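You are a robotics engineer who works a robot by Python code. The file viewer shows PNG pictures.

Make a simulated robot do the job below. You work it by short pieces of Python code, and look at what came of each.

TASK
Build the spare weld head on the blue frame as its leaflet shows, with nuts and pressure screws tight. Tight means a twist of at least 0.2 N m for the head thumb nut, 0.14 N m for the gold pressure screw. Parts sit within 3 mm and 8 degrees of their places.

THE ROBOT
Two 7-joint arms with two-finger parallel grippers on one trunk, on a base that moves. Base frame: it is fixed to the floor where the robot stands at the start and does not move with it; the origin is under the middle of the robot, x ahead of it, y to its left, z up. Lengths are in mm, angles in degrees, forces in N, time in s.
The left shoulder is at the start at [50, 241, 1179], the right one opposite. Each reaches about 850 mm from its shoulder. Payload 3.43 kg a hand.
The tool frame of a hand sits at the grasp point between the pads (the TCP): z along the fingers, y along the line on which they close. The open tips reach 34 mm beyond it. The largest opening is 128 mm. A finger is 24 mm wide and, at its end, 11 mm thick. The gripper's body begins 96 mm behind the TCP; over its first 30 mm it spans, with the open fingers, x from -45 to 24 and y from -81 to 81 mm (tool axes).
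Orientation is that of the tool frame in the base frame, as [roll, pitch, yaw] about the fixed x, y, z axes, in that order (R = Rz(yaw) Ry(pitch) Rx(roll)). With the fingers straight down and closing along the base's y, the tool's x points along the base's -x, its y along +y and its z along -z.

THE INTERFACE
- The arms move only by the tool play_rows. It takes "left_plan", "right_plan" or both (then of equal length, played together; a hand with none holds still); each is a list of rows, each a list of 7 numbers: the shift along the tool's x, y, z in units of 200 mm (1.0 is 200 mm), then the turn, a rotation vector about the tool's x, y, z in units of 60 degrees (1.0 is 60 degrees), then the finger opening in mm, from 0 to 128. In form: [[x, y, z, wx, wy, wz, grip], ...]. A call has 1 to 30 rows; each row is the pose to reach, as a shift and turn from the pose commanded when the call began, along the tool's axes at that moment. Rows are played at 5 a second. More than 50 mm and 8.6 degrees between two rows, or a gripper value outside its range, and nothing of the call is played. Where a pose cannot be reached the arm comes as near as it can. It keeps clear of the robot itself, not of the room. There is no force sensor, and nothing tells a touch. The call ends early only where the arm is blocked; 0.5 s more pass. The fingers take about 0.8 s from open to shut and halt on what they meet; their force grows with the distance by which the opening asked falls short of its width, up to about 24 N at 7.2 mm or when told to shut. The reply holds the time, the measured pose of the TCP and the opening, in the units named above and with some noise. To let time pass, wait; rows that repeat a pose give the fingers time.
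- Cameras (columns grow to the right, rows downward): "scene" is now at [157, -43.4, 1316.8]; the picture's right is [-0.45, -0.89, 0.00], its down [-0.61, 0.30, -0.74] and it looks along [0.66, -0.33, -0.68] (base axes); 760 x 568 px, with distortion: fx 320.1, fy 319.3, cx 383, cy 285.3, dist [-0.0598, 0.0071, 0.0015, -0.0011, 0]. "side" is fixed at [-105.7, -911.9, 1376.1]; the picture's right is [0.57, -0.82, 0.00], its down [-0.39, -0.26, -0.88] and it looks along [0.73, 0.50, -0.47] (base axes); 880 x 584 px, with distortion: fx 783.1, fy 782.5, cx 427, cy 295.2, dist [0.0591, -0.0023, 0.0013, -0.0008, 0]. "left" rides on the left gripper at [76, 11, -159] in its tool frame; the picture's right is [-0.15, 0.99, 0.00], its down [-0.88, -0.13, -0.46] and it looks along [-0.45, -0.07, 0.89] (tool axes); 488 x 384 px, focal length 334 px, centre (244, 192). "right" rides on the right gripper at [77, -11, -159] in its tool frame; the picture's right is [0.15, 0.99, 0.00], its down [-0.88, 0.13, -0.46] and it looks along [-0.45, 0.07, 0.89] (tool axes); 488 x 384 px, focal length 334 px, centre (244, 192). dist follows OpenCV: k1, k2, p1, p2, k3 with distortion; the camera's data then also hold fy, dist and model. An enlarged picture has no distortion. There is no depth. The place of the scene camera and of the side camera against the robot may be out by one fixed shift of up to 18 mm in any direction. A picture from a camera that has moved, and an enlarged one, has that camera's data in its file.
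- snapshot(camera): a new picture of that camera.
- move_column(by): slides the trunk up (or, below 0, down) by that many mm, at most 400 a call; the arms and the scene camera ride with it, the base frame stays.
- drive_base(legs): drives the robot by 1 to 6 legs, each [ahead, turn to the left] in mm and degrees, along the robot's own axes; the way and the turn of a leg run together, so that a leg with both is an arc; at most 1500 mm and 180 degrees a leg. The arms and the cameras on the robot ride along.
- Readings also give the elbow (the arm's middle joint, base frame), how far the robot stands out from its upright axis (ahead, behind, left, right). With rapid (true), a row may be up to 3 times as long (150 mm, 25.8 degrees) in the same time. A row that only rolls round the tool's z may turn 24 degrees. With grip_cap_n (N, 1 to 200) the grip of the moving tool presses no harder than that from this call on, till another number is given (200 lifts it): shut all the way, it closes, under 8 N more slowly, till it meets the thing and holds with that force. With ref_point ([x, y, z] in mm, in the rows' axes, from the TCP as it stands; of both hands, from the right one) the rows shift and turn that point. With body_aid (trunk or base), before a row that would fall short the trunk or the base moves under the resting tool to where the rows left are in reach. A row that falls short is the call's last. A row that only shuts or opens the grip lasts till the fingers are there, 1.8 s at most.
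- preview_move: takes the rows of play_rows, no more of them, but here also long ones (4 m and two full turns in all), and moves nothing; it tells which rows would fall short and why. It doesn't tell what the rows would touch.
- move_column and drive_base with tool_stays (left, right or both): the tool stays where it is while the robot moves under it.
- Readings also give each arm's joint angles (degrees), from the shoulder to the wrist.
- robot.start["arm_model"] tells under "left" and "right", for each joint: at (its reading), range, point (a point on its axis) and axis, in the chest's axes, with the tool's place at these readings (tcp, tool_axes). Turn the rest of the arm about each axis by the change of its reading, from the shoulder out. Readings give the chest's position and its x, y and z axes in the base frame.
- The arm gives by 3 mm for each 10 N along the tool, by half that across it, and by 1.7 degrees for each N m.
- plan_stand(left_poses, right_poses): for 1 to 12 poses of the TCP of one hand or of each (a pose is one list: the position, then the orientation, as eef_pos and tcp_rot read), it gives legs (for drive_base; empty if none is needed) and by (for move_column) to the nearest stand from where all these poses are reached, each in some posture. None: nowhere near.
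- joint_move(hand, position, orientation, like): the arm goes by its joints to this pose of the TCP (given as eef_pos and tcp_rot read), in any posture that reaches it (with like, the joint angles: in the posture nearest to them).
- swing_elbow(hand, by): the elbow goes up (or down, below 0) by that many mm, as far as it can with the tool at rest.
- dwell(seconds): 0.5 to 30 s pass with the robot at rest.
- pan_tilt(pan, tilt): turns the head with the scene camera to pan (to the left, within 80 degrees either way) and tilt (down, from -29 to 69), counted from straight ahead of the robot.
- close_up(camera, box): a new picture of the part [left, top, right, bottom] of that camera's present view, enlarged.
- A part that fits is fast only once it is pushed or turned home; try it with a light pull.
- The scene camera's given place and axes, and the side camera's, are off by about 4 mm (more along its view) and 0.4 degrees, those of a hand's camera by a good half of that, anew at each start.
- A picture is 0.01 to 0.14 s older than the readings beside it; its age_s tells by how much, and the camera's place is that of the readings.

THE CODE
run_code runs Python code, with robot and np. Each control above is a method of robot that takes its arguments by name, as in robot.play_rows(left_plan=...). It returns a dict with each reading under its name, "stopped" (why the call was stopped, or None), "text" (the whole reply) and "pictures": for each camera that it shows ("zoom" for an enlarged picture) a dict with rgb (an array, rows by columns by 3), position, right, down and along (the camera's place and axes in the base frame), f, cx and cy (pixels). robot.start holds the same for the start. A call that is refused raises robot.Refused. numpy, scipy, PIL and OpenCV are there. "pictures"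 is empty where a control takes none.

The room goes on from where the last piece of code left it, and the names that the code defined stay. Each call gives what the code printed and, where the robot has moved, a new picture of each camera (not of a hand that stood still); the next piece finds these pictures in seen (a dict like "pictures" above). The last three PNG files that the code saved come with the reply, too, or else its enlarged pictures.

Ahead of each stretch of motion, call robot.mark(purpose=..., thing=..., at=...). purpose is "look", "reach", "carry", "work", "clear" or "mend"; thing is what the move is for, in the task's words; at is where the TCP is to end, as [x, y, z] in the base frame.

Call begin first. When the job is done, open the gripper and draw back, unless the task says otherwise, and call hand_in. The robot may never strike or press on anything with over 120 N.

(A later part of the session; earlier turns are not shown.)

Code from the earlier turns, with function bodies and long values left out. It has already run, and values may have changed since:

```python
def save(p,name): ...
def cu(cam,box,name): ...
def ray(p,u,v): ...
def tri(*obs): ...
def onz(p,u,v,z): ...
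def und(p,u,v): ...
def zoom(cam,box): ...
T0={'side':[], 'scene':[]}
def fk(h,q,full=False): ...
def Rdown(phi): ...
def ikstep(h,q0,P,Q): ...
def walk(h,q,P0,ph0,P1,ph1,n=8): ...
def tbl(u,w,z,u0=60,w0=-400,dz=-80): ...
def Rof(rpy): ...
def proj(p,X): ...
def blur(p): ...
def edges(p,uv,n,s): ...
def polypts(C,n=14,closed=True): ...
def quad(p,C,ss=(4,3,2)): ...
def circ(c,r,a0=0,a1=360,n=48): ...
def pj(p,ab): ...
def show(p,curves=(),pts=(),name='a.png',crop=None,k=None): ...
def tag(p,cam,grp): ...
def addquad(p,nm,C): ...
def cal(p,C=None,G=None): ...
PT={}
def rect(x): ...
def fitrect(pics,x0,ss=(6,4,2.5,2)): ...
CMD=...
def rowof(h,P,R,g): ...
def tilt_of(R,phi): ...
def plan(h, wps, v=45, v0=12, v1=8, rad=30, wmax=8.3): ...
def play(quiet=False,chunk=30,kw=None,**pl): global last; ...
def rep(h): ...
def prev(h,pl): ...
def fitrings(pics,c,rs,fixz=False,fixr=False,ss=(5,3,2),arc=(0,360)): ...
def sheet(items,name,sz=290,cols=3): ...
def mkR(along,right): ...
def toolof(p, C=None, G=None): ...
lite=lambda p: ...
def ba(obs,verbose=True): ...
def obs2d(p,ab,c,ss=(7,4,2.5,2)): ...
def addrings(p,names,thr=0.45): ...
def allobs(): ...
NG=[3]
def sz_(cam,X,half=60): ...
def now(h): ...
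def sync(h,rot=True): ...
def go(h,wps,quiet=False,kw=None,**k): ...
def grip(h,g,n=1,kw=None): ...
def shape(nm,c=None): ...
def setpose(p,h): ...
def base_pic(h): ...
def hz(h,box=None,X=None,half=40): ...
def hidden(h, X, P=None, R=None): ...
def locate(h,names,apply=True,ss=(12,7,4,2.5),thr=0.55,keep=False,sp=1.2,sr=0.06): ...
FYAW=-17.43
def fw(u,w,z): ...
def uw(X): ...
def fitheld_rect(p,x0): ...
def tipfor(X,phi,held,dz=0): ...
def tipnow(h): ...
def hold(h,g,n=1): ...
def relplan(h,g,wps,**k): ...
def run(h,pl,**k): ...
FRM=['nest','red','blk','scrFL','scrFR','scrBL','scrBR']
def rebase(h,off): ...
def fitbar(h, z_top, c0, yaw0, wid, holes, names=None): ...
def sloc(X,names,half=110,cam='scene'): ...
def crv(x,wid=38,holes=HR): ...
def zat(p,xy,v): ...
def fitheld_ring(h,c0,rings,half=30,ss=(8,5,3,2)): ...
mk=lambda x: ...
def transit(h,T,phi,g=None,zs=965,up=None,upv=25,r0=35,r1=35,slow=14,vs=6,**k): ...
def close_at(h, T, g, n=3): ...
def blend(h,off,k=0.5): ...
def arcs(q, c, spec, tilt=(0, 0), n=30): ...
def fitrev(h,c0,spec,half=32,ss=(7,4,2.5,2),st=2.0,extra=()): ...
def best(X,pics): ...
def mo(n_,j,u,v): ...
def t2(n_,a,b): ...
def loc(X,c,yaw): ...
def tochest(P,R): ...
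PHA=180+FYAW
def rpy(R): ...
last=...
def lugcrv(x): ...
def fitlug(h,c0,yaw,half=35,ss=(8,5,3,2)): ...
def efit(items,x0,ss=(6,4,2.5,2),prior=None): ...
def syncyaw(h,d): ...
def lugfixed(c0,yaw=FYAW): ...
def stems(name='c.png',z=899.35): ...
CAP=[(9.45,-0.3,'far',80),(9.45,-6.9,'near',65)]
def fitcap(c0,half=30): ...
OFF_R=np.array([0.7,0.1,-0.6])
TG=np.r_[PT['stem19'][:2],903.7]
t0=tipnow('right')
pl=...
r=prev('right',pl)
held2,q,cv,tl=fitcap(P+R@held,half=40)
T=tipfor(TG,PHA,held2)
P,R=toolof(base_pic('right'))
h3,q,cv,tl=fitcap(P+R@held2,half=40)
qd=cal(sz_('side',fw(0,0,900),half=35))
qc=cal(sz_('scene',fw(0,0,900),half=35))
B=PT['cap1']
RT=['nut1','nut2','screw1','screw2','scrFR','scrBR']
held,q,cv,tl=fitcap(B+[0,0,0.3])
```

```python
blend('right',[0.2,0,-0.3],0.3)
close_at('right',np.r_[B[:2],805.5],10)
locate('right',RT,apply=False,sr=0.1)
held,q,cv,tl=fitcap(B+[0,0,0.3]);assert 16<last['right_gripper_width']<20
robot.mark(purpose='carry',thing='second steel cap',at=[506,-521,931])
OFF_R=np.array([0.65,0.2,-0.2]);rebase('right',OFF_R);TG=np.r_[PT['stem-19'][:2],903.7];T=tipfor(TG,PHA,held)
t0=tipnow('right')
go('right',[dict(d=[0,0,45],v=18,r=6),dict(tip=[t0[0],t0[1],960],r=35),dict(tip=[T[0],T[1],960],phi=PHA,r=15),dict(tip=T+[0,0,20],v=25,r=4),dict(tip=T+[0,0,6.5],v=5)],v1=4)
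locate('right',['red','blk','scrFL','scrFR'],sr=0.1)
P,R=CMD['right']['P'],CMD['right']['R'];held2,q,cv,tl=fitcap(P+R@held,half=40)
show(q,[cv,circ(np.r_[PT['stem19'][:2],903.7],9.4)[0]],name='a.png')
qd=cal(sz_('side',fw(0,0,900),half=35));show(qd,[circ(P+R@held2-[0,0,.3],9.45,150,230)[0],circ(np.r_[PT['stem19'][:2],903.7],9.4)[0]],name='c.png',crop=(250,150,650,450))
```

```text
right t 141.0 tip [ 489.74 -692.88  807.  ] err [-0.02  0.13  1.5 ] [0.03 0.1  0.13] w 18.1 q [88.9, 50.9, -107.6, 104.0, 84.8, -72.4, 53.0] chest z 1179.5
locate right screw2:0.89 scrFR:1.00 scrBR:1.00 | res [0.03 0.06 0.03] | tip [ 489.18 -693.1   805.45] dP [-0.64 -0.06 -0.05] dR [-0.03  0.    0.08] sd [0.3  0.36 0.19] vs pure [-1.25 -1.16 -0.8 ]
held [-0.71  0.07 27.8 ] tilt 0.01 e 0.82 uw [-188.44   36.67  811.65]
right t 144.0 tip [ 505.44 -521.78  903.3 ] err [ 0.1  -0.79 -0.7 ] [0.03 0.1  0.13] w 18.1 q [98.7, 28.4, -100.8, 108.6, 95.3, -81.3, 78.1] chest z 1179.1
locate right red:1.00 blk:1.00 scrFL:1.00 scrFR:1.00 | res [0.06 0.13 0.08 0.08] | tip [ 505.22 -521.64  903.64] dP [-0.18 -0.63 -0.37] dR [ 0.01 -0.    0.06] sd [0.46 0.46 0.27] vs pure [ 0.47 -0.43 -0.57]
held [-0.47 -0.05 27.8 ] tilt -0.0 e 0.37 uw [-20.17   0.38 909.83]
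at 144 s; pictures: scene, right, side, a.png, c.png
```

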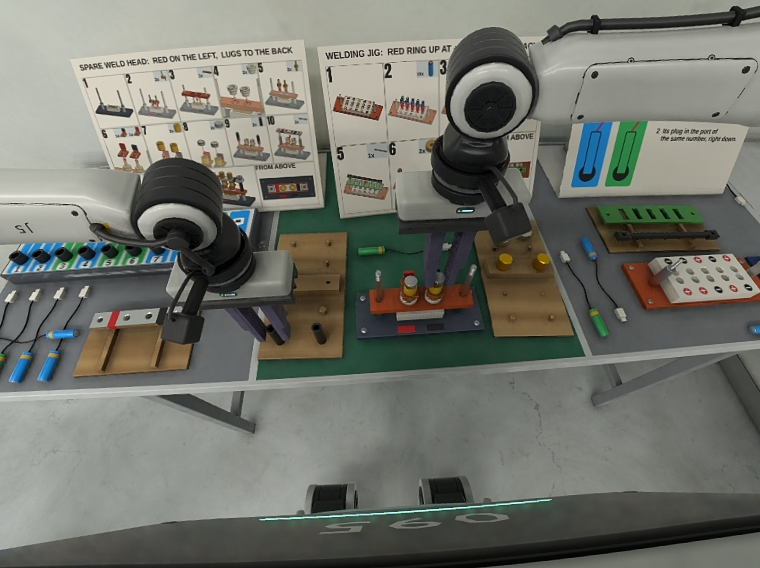

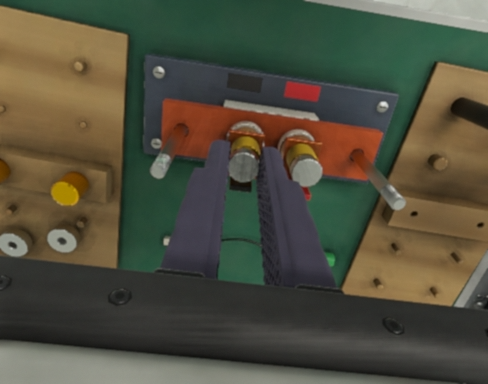

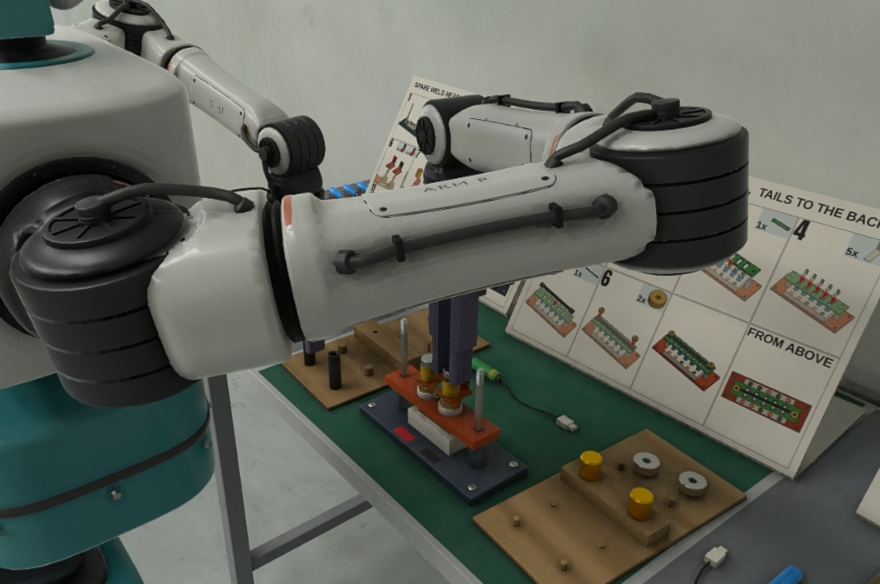

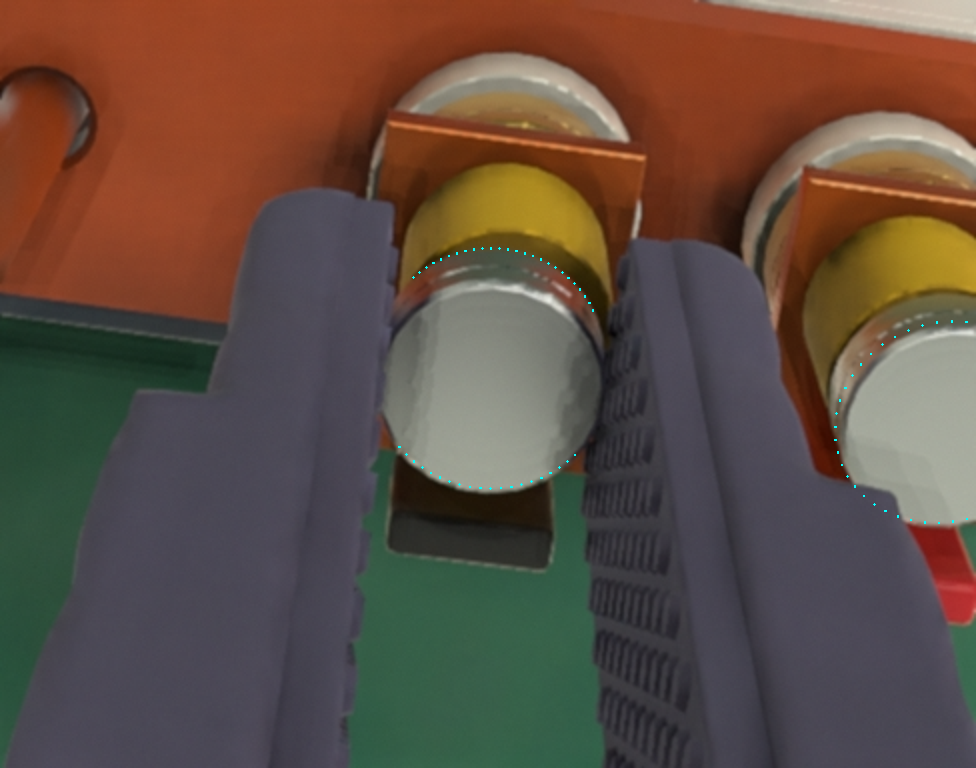

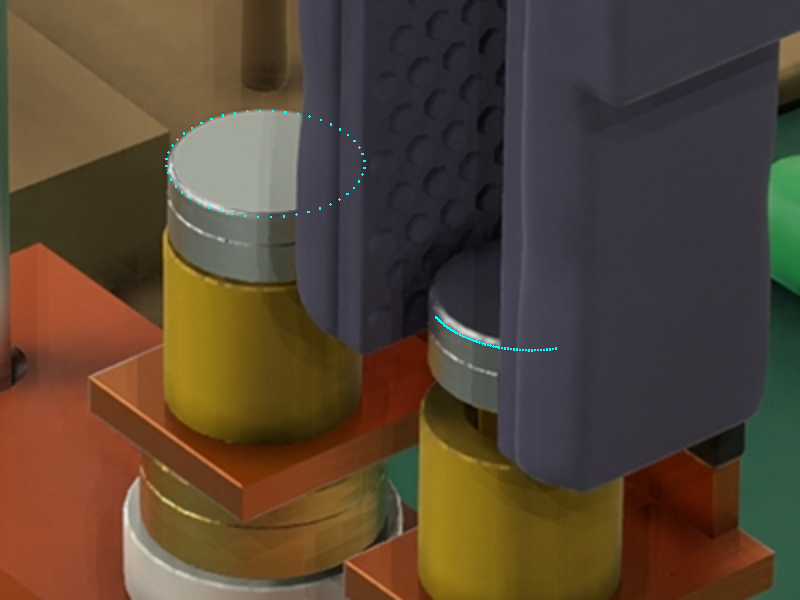

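```python
blend('right',OFF_R,0.4);T=tipfor(TG,PHA,held2)
go('right',[dict(tip=T+[0,0,4.5],v=2,r=0.5),dict(tip=T+[0,0,-0.1],v=2)],v0=2,v1=2)
locate('right',['red','blk','scrFL','scrFR'],sr=0.1,apply=False)
P,R=toolof(base_pic('right'));h3,q,cv,tl=fitcap(P+R@held2,half=40)
qd=cal(sz_('side',fw(0,0,900),half=35));show(qd,[circ(P+R@h3-[0,0,.3],9.45,150,230)[0]],name='c.png',crop=(250,150,650,450))
qc=cal(sz_('scene',fw(0,0,900),half=35));show(qc,name='b.png',crop=(200,150,560,420))
# the nuts, from the stored side tiles
p=best(PT['nut2'],T0['side']);uv=proj(p,PT['nut2']).astype(int)
show(p,[circ(np.r_[PT['nut2'][:2],z],r,140,290)[0] for z,r in [(817.8,13.85),(807.8,13.85),(804,9)]],name='a.png',crop=(uv[0]-130,uv[1]-70,uv[0]+130,uv[1]+130))
```

```text
right t 145.1 tip [ 505.52 -521.14  899.  ] err [-0.16 -0.23  1.6 ] [ 0.1  -0.03  0.13] w 18.1 q [98.2, 28.2, -101.2, 108.7, 94.7, -80.8, 78.5] chest z 1179.1
locate right red:1.00 blk:1.00 scrFL:1.00 scrFR:1.00 | res [0.05 0.12 0.1  0.05] | tip [ 505.   -520.28  898.59] dP [-0.66  0.66  1.19] dR [0.05 0.   0.09] sd [0.45 0.45 0.26] vs pure [-0.12  0.48  0.77]
held [-0.57 -0.11 27.8 ] tilt -0.0 e 0.28 uw [-19.01  -0.14 904.79]
at 145 s; pictures: scene, right, side, c.png, b.png, a.png
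```

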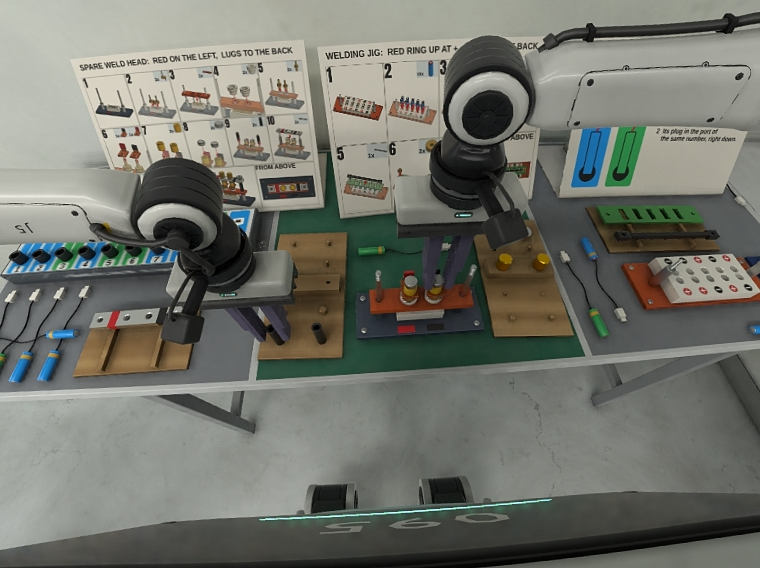

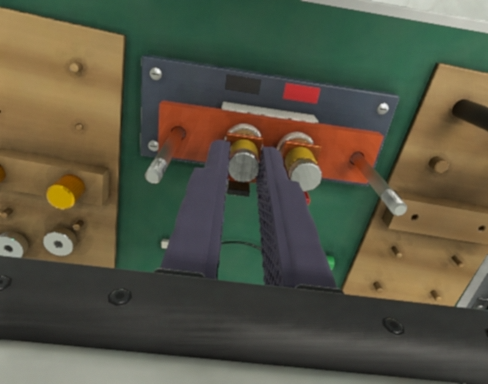

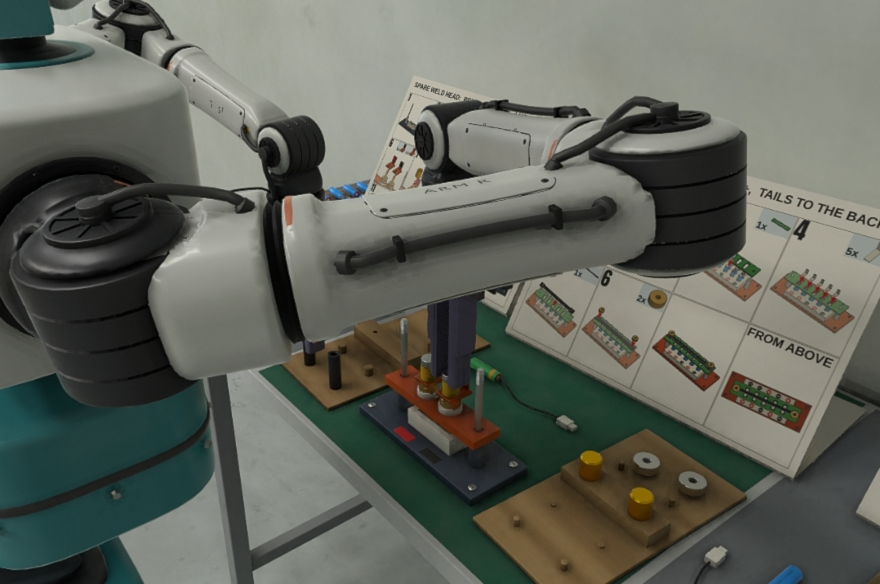

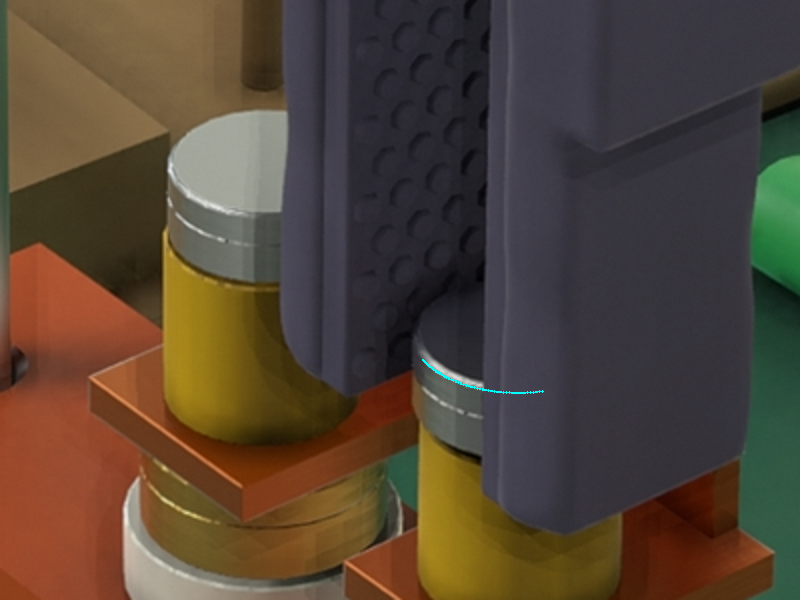

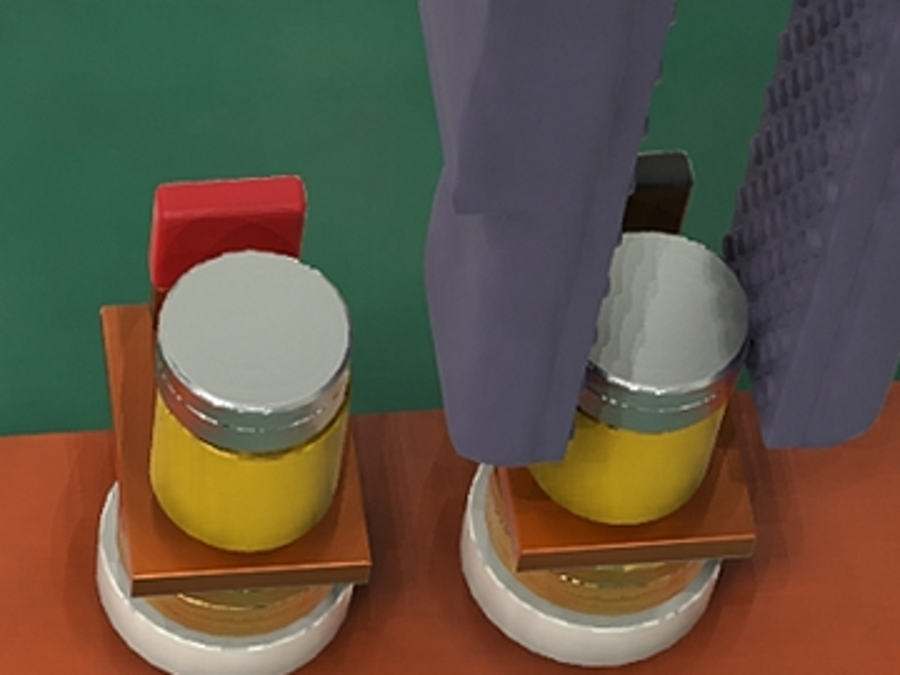

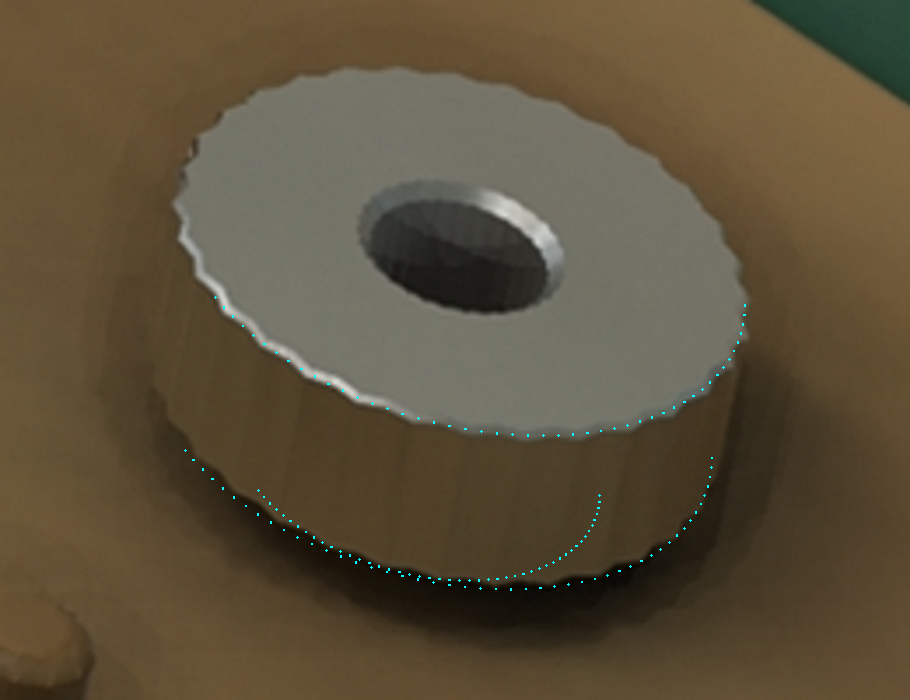

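```python
robot.mark(purpose='clear',thing='second steel cap',at=[505,-520,932]);grip('right',25)
robot.mark(purpose='reach',thing='head thumb nut',at=[591,-770,843])
rebase('right',[0.1,-0.2,0.1]);B=PT['nut2'];PHD=360+FYAW;t0=tipnow('right');p0=CMD['right']['phi']
pl=plan('right',[dict(d=[0,0,16],v=16,r=5),dict(tip=[t0[0],t0[1],962],phi=p0+8,r=20),dict(tip=[B[0],B[1],950],phi=PHD-55,g=39,r=55),dict(tip=[B[0],B[1],850],phi=PHD,v=30,r=4),dict(tip=[B[0],B[1],826],v=16,r=3),dict(tip=[B[0],B[1],812],v=6)],v1=4)
r=prev('right',pl[:-8]);assert 'every row' in r['text'];run('right',pl)
locate('right',RT,sr=0.1)
NUT=[(13.85,0),(4.3,-0.5)]
held,q,cv=fitheld_ring('right',B,NUT);show(q,[cv],name='a.png')
H4=sloc(fw(0,0,860),FRM,half=115);qc=cal(sz_('scene',fw(0,0,900),half=35));cvs=[]
for u in (19,-19):
    y,e=fitrings([qc],fw(u,0.6,903.8),[9.3],fixz=True,ss=(4,2.5,2));print('cap',uw(y[:3]),y[3],e);cvs.append(circ(y[:3],y[3])[0])
show(qc,cvs,name='b.png',crop=(200,150,560,420))
```

```text
right t 145.8 tip [ 505.52 -520.44  898.  ] err [-0.16  0.47  0.6 ] [ 0.1  -0.03  0.13] w 24.9 q [98.1, 28.3, -101.2, 108.7, 94.5, -80.7, 78.5] chest z 1179.1
19 rows; every row is in reach
right t 151.6 tip [ 592.53 -771.68  812.8 ] err [ 0.92 -1.45  0.8 ] [ 0.04 -0.22 -0.07] w 38.0 q [83.8, 39.5, -97.6, 69.4, 89.5, -77.4, -150.6] chest z 1176.4
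locate right nut1:0.45 nut2:0.83 | res [0.01] | tip [ 591.94 -770.78  811.77] dP [ 0.45 -0.52 -0.23] dR [-0.01 -0.01  0.  ] sd [0.56 0.36 1.11] vs pure [ 0.55 -0.72 -0.13]
held [-0.76 -0.3  28.  ] e 0.33 at [ 591.3  -770.27  817.77]
sloc ['red', 'blk', 'scrFL', 'scrFR', 'scrBL'] [-0.04  0.02 -0.12  0.    0.    0.  ] 0.11006282963622366
cap [ 19.41   0.73 903.8 ] 9.391366853627888 0.20125989620632512
cap [-19.29  -0.61 903.8 ] 9.41418877489859 0.18242719812100971
at 152 s; pictures: scene, right, side, a.png, b.png
```

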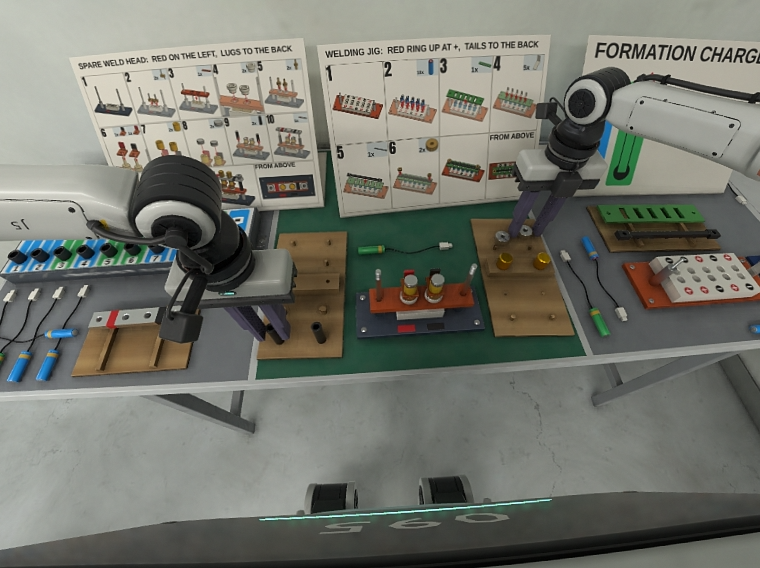

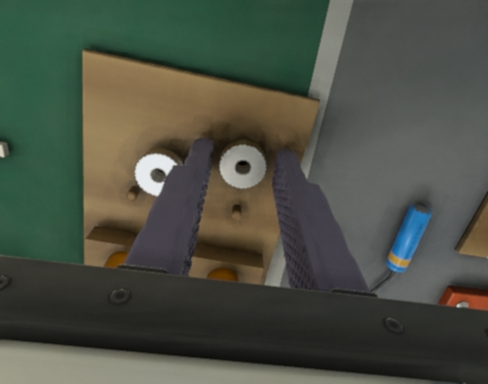

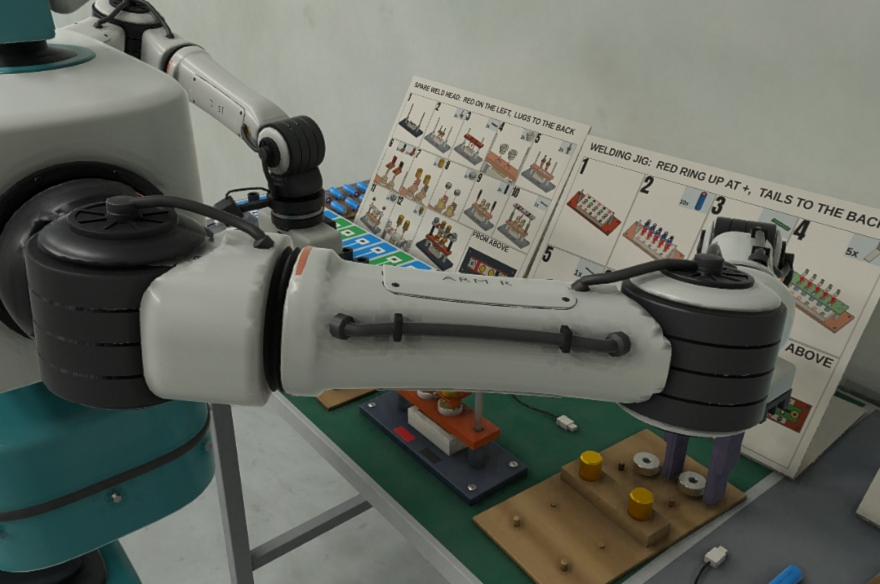

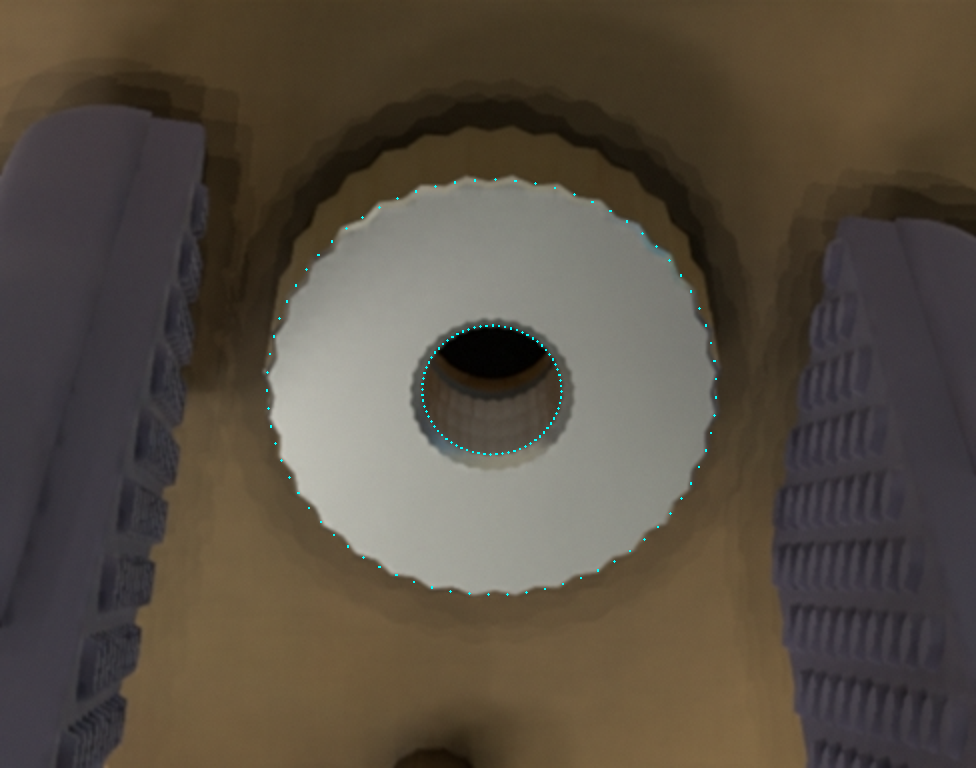

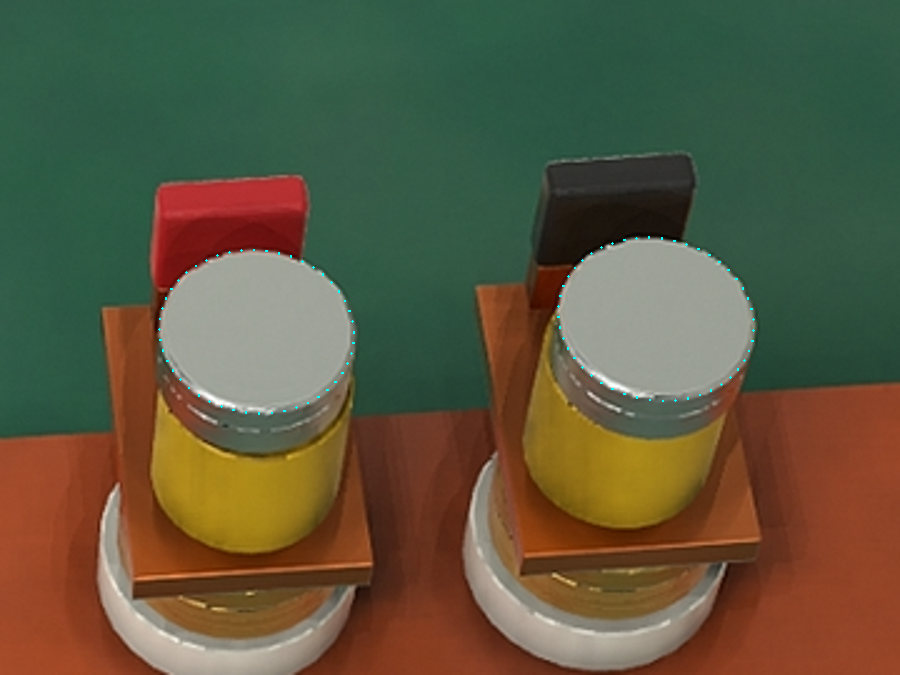

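```python
PL=fw(66.05,0.1,933.1);PR=fw(-66.15,0.12,933.1)
robot.mark(purpose='reach',thing='black spacer',at=[545,-272,869])
NG[0]+=1;B=PT['spA'];locate('left',['spA','spB','scrBL','scrFL'],sr=0.1)
close_at('left',np.r_[B[:2],834.8],7)
locate('left',['spB','scrBL','scrFL'],apply=False,sr=0.1)
SPC=[(8,-0.2,'far',100),(4.5,-1,'all',180),(7.9,-49.6,'near',70)]
held,q,cv,tl=fitrev('left',B,SPC,half=40);show(q,[cv],name='b.png');assert 13<last['left_gripper_width']<17
robot.mark(purpose='carry',thing='black spacer',at=[491,-566,921])
OFF_A=np.array([-0.5,-0.8,-0.5]);rebase('left',OFF_A);TG=np.r_[PR[:2],906.4];T=tipfor(TG,PHA,held)
t0=tipnow('left')
pl=plan('left',[dict(d=[0,0,22],v=14,r=6),dict(tip=[t0[0],t0[1],992],r=45),dict(tip=[T[0],T[1],992],phi=PHA,r=12),dict(tip=T+[0,0,90],v=16,r=3),dict(tip=T+[0,0,80],v=5)],v1=4)
r=prev('left',pl);assert 'every row' in r['text'];run('left',pl)
locate('left',['red','blk','scrFL','scrFR','scrBR'],sr=0.1)
P,R=CMD['left']['P'],CMD['left']['R'];held2,q,cv,tl=fitrev('left',P+R@held,SPC,half=45)
show(q,[cv,circ(PR-[0,0,1],4)[0],circ(PL,3)[0]],name='a.png')
def spfix(c0):
    H4=sloc(fw(0,0,860),FRM,half=115);qc=cal(sz_('scene',c0-[0,0,50],half=35))
    show(qc,[arcs(qc,c0,[(7.9,-49.7,'near',85)])[0],arcs(qc,np.r_[c0[:2],0],[(4,915,'near',85)])[0]],name='c.png',crop=(230,160,530,400))
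spfix(P+R@held2)
```

```text
locate left spA:0.97 spB:0.93 scrBL:1.00 scrFL:1.00 | res [0.09 0.06 0.04 0.03] | tip [ 544.56 -271.89  834.99] dP [-0.    0.12 -0.02] dR [-0.07 -0.01  0.05] sd [0.3  0.22 0.37] vs pure [-0.41  0.19  0.19]
left t 152.4 tip [ 544.66 -272.91  836.5 ] err [-0.66 -0.75  1.7 ] [-0.19  0.06  0.03] w 14.6 q [96.0, 44.0, -111.2, 122.1, -95.4, 73.2, -101.0] chest z 1176.4
locate left spB:0.95 scrBL:1.00 scrFL:1.00 | res [0.02 0.01 0.02] | tip [ 545.56 -272.23  835.15] dP [ 0.2  -0.16  0.35] dR [-0.03 -0.02  0.01] sd [0.32 0.31 0.57] vs pure [-0.21  0.03  0.53]
held [ 0.08 -0.13 14.55] tilt -0.03 e 0.51 uw [229.8 -36.4 854.6]
14 rows; every row is in reach
left t 155.6 tip [ 491.38 -564.66  967.8 ] err [-0.36  0.91  0.85] [-0.1   0.03  0.03] w 14.6 q [104.9, -10.5, -96.6, 72.6, -73.2, 85.6, -97.6] chest z 1178.2
locate left red:1.00 blk:1.00 scrFL:1.00 scrFR:1.00 scrBR:1.00 | res [0.04 0.09 0.05 0.06 0.04] | tip [ 491.54 -565.32  967.04] dP [-0.22  0.2   0.09] dR [-0.01  0.01  0.05] sd [0.53 0.51 0.26] vs pure [-0.72 -0.6  -0.41]
held [ 0.07 -0.09 14.55] tilt 0.03 e 0.41 uw [-65.98  -0.13 986.49]
sloc ['red', 'blk', 'scrFL', 'scrFR', 'scrBL'] [-0.03  0.01 -0.12  0.    0.    0.  ] 0.09156437246707626
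at 156 s; pictures: scene, left, side, b.png, a.png, c.png
```

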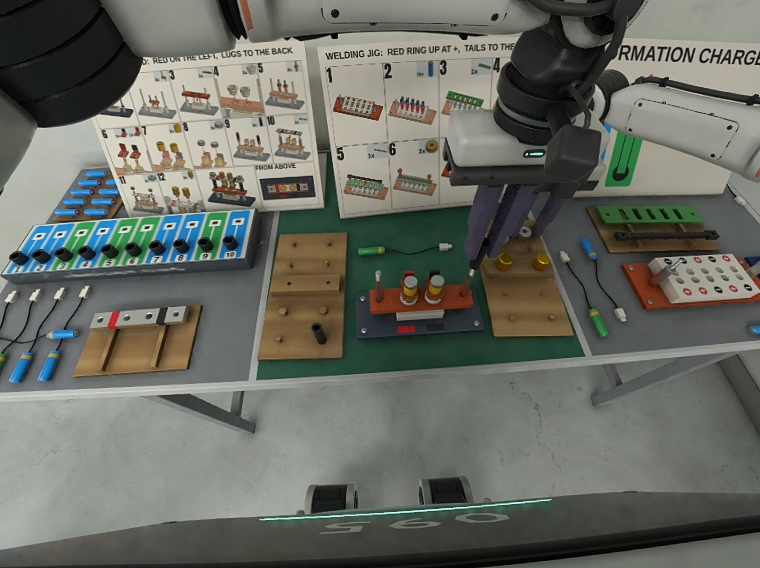

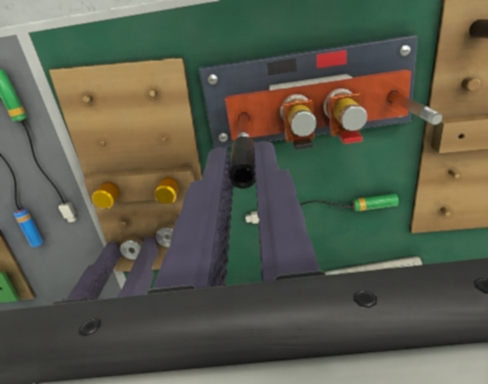

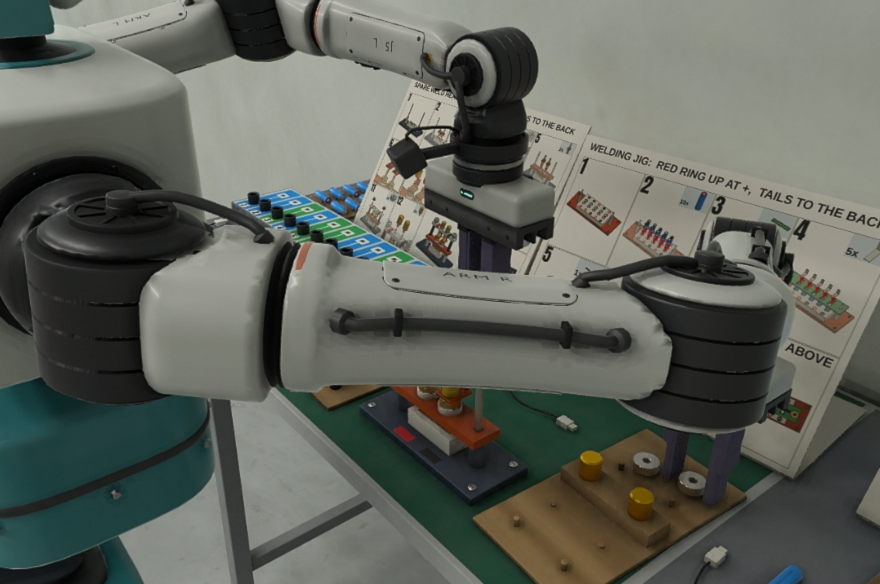

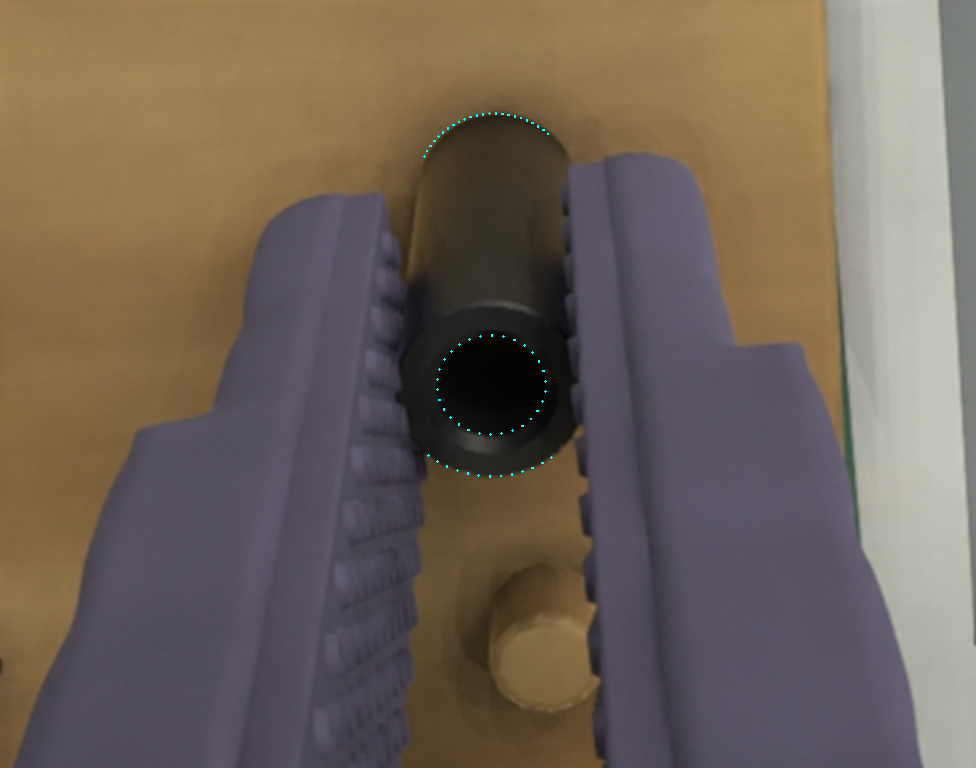

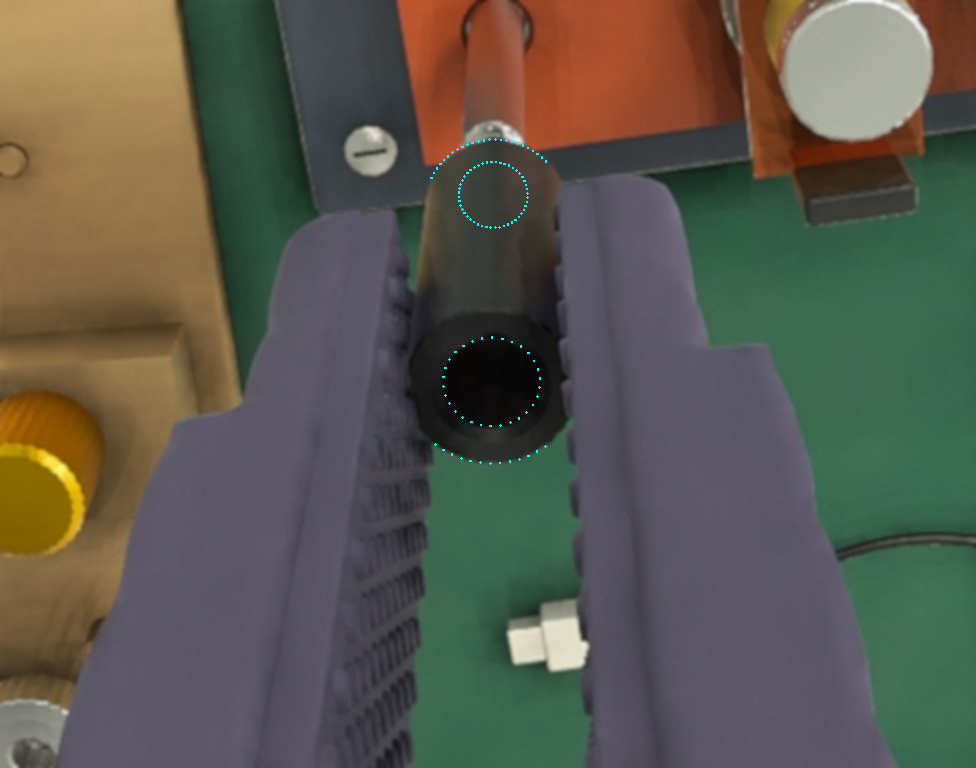

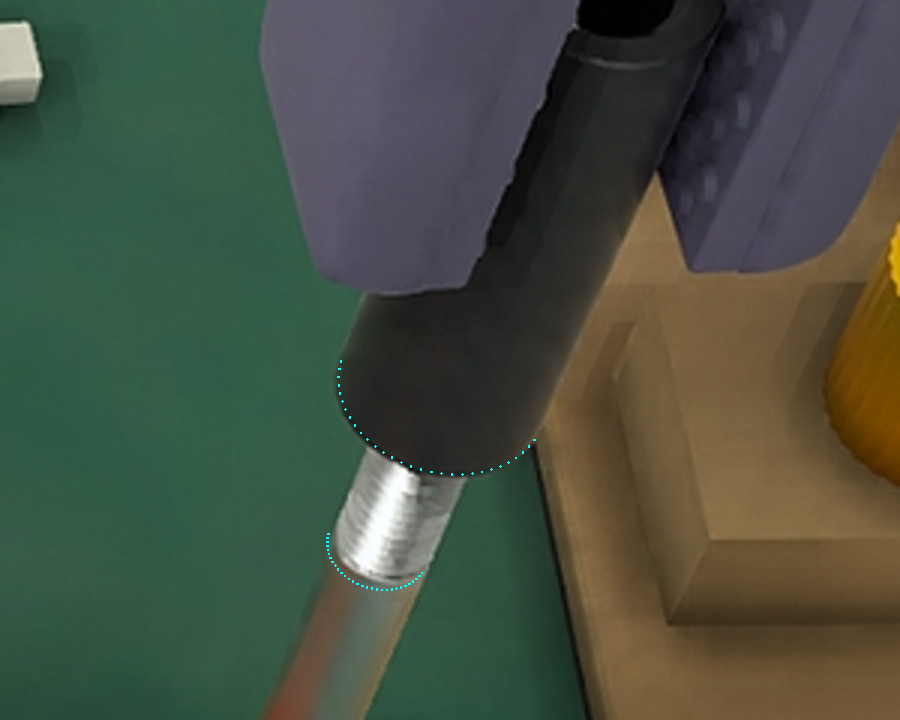

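```python
blend('left',OFF_A,0.35);T=tipfor(TG,PHA,held2)
go('left',[dict(tip=T+[0,0,78],v=2.5,r=0.5),dict(tip=T+[0,0,68],v=3.5,r=1),dict(tip=T+[0,0,14],v=14,r=1),dict(tip=T+[0,0,0.5],v=6)],v0=2.5,v1=3)
locate('left',['red','blk','scrFL','scrFR','scrBR'],sr=0.1,apply=False)
P,R=toolof(base_pic('left'));h3,q,cv,tl=fitrev('left',P+R@held2,SPC,half=45);show(q,[cv],name='b.png')
assert (P+R@h3)[2]<908.3 and np.linalg.norm(h3-held2)<0.7 and abs(tl)<2
robot.mark(purpose='clear',thing='black spacer',at=[491,-566,921]);grip('left',24)
robot.mark(purpose='reach',thing='second black spacer',at=[523,-336,869])
rebase('left',[0,0,0]);B=PT['spB']
transit('left',np.r_[B[:2],835],PHA,g=27,zs=962,up=48,r0=15,r1=40)
locate('left',['spB','scrBL','scrFL','red'],thr=0.5,sr=0.1)
held,q,cv,tl=fitrev('left',B,SPC,half=40);show(q,[cv],name='a.png')
```

```text
left t 158.0 tip [ 491.22 -565.33  888.  ] err [-0.53  0.35  0.55] [-0.22 -0.04  0.03] w 14.6 q [98.5, -11.4, -103.9, 73.7, -77.5, 77.4, -96.4] chest z 1177.8
locate left red:1.00 blk:1.00 scrFL:1.00 scrFR:1.00 | res [0.03 0.08 0.04 0.04] | tip [ 491.27 -565.41  886.49] dP [-0.45  0.15 -0.96] dR [-0.01  0.02  0.04] sd [0.43 0.42 0.27] vs pure [-1.09 -0.52 -1.4 ]
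held [-0.03  0.03 14.55] tilt 0.29 e 0.24 uw [-66.03  -0.25 905.94]
left t 158.7 tip [ 491.22 -565.23  887.9 ] err [-0.53  0.45  0.45] [-0.22 -0.04  0.03] w 23.7 q [98.5, -11.4, -103.9, 73.7, -77.5, 77.4, -96.4] chest z 1177.8
left t 161.9 tip [ 521.46 -337.32  834.4 ] err [-1.19 -1.12 -0.6 ] [-0.03 -0.1  -0.07] w 27.7 q [96.7, 29.7, -111.4, 117.4, -93.2, 71.3, -92.0] chest z 1175.8
locate left spB:0.89 scrFL:1.00 red:1.00 | res [0.03 0.02 0.03] | tip [ 521.52 -337.48  833.25] dP [-1.06 -1.32 -1.75] dR [ 0.01  0.02 -0.01] sd [0.38 0.28 0.42] vs pure [-1.06 -1.32 -1.75]
held [-0.59  1.6  12.76] tilt 0.05 e 0.25 uw [162.06 -39.1  854.49]
at 162 s; pictures: scene, left, side, b.png, a.png
```

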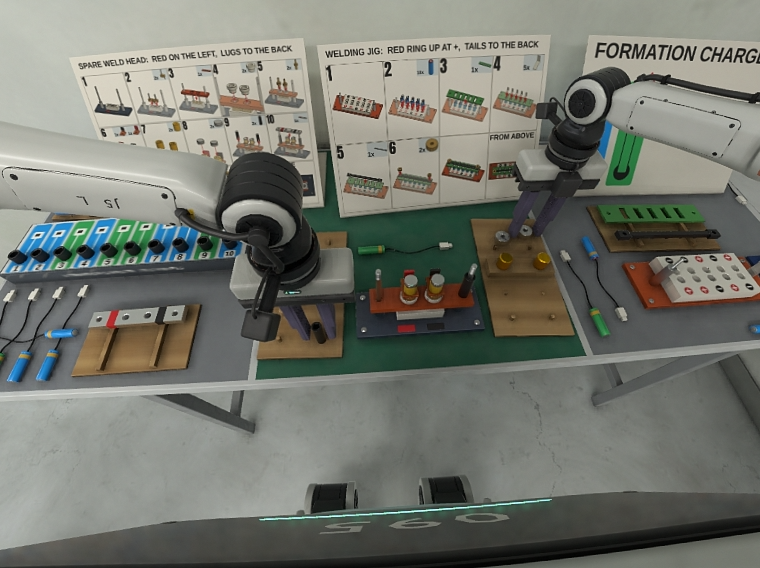

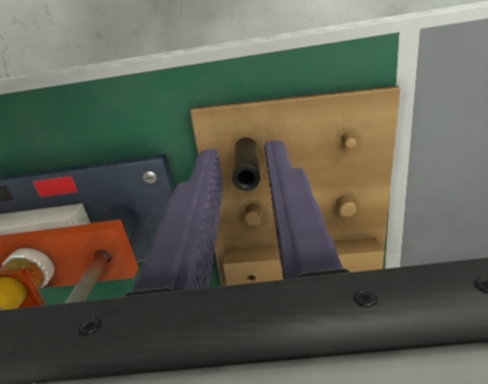

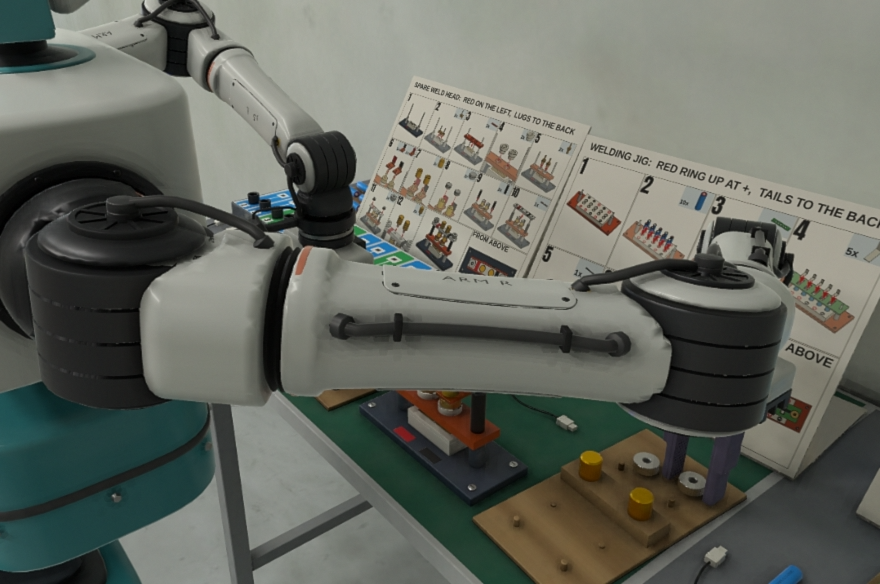

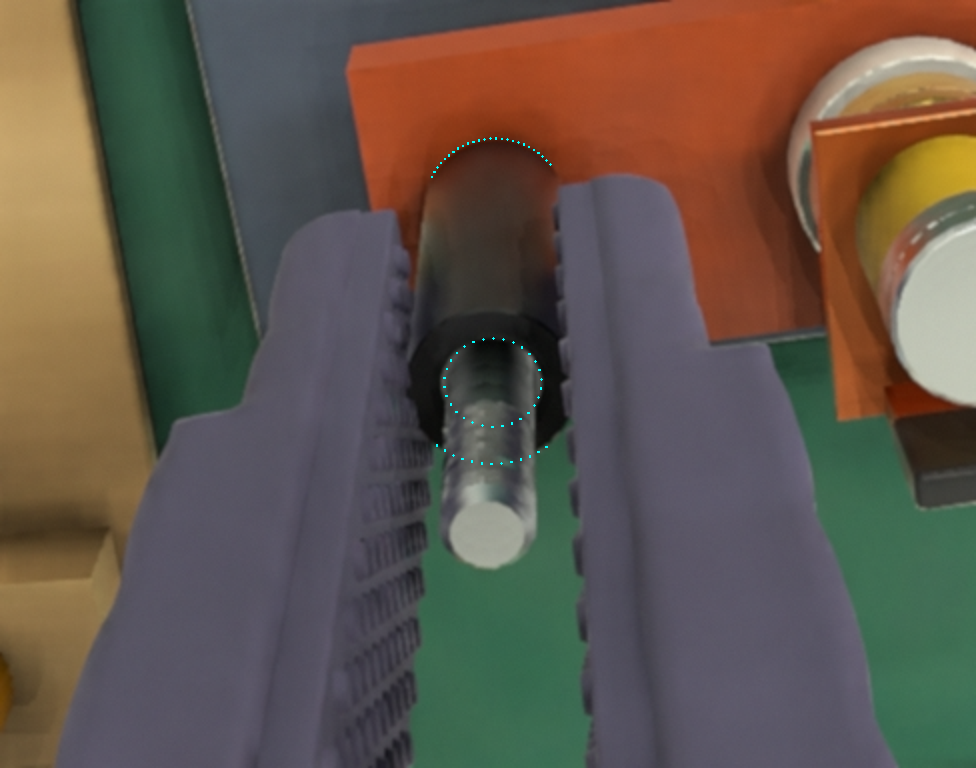

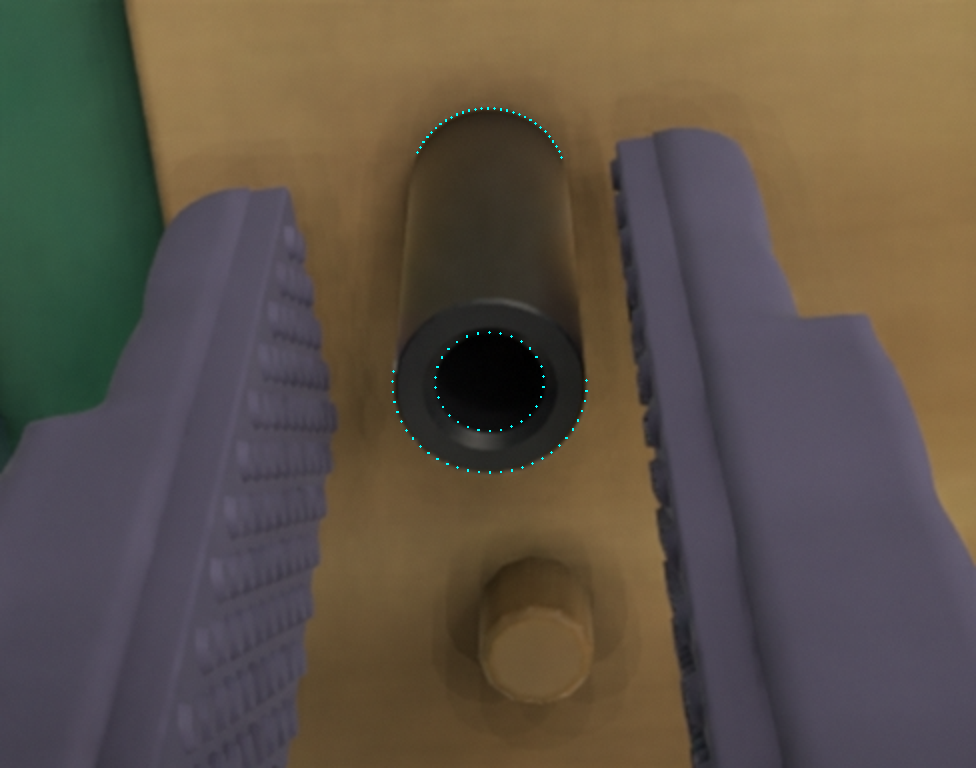

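```python
blend('left',[0,-0.2,-0.6],0.25)
close_at('left',np.r_[B[:2],834],7)
locate('left',['scrBL','scrFL','red'],apply=False,sr=0.1)
held,q,cv,tl=fitrev('left',B,SPC,half=40);assert 13<last['left_gripper_width']<17
robot.mark(purpose='carry',thing='second black spacer',at=[531,-439,920])
OFF_A=np.array([-0.4,-0.6,-0.6]);rebase('left',OFF_A);TG=np.r_[PL[:2],906.4];T=tipfor(TG,PHA,held)
t0=tipnow('left')
go('left',[dict(d=[0,0,22],v=14,r=6),dict(tip=[t0[0],t0[1],992],r=35),dict(tip=[T[0],T[1],992],phi=PHA,r=12),dict(tip=T+[0,0,90],v=16,r=3),dict(tip=T+[0,0,80],v=5)],v1=4)
locate('left',['red','blk','scrFL','scrFR','scrBL'],sr=0.1)
P,R=CMD['left']['P'],CMD['left']['R'];held2,q,cv,tl=fitrev('left',P+R@held,SPC,half=45)
show(q,[cv,circ(PL-[0,0,1],4)[0]],name='a.png');spfix(P+R@held2)
```

```text
left t 162.8 tip [ 522.86 -336.62  835.4 ] err [ 0.21 -0.42  1.4 ] [-0.03 -0.1   0.13] w 14.9 q [96.9, 30.0, -111.4, 117.5, -93.1, 71.4, -92.3] chest z 1175.8
locate left scrFL:1.00 red:1.00 | res [0.01 0.01] | tip [ 522.7  -336.39  834.05] dP [ 0.1  -0.21  0.05] dR [-0.01 -0.    0.01] sd [0.43 0.4  0.56] vs pure [-0.69 -1.25 -1.41]
held [-0.28 -0.1  13.56] tilt 0.09 e 0.49 uw [161.75 -38.63 854.49]
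left t 165.1 tip [ 532.4 -440.2  967.3] err [ 1.42 -0.9   1.34] [-0.    0.    0.13] w 14.9 q [107.9, 13.6, -99.4, 97.9, -73.4, 82.8, -97.2] chest z 1179.9
locate left red:1.00 blk:1.00 scrFL:1.00 scrFR:1.00 scrBL:1.00 | res [0.03 0.08 0.04 0.04 0.02] | tip [ 531.43 -440.2   966.55] dP [ 0.44 -0.88  0.59] dR [-0.05 -0.02  0.04] sd [0.53 0.5  0.3 ] vs pure [ 0.04 -1.48 -0.01]
held [-0.28 -0.08 13.56] tilt 0.07 e 0.27 uw [ 65.35   0.79 986.99]
sloc ['red', 'blk', 'scrFL', 'scrFR', 'scrBL'] [-0.03 -0.   -0.1   0.    0.    0.  ] 0.0852533549879766
at 165 s; pictures: scene, left, side, a.png, c.png
```

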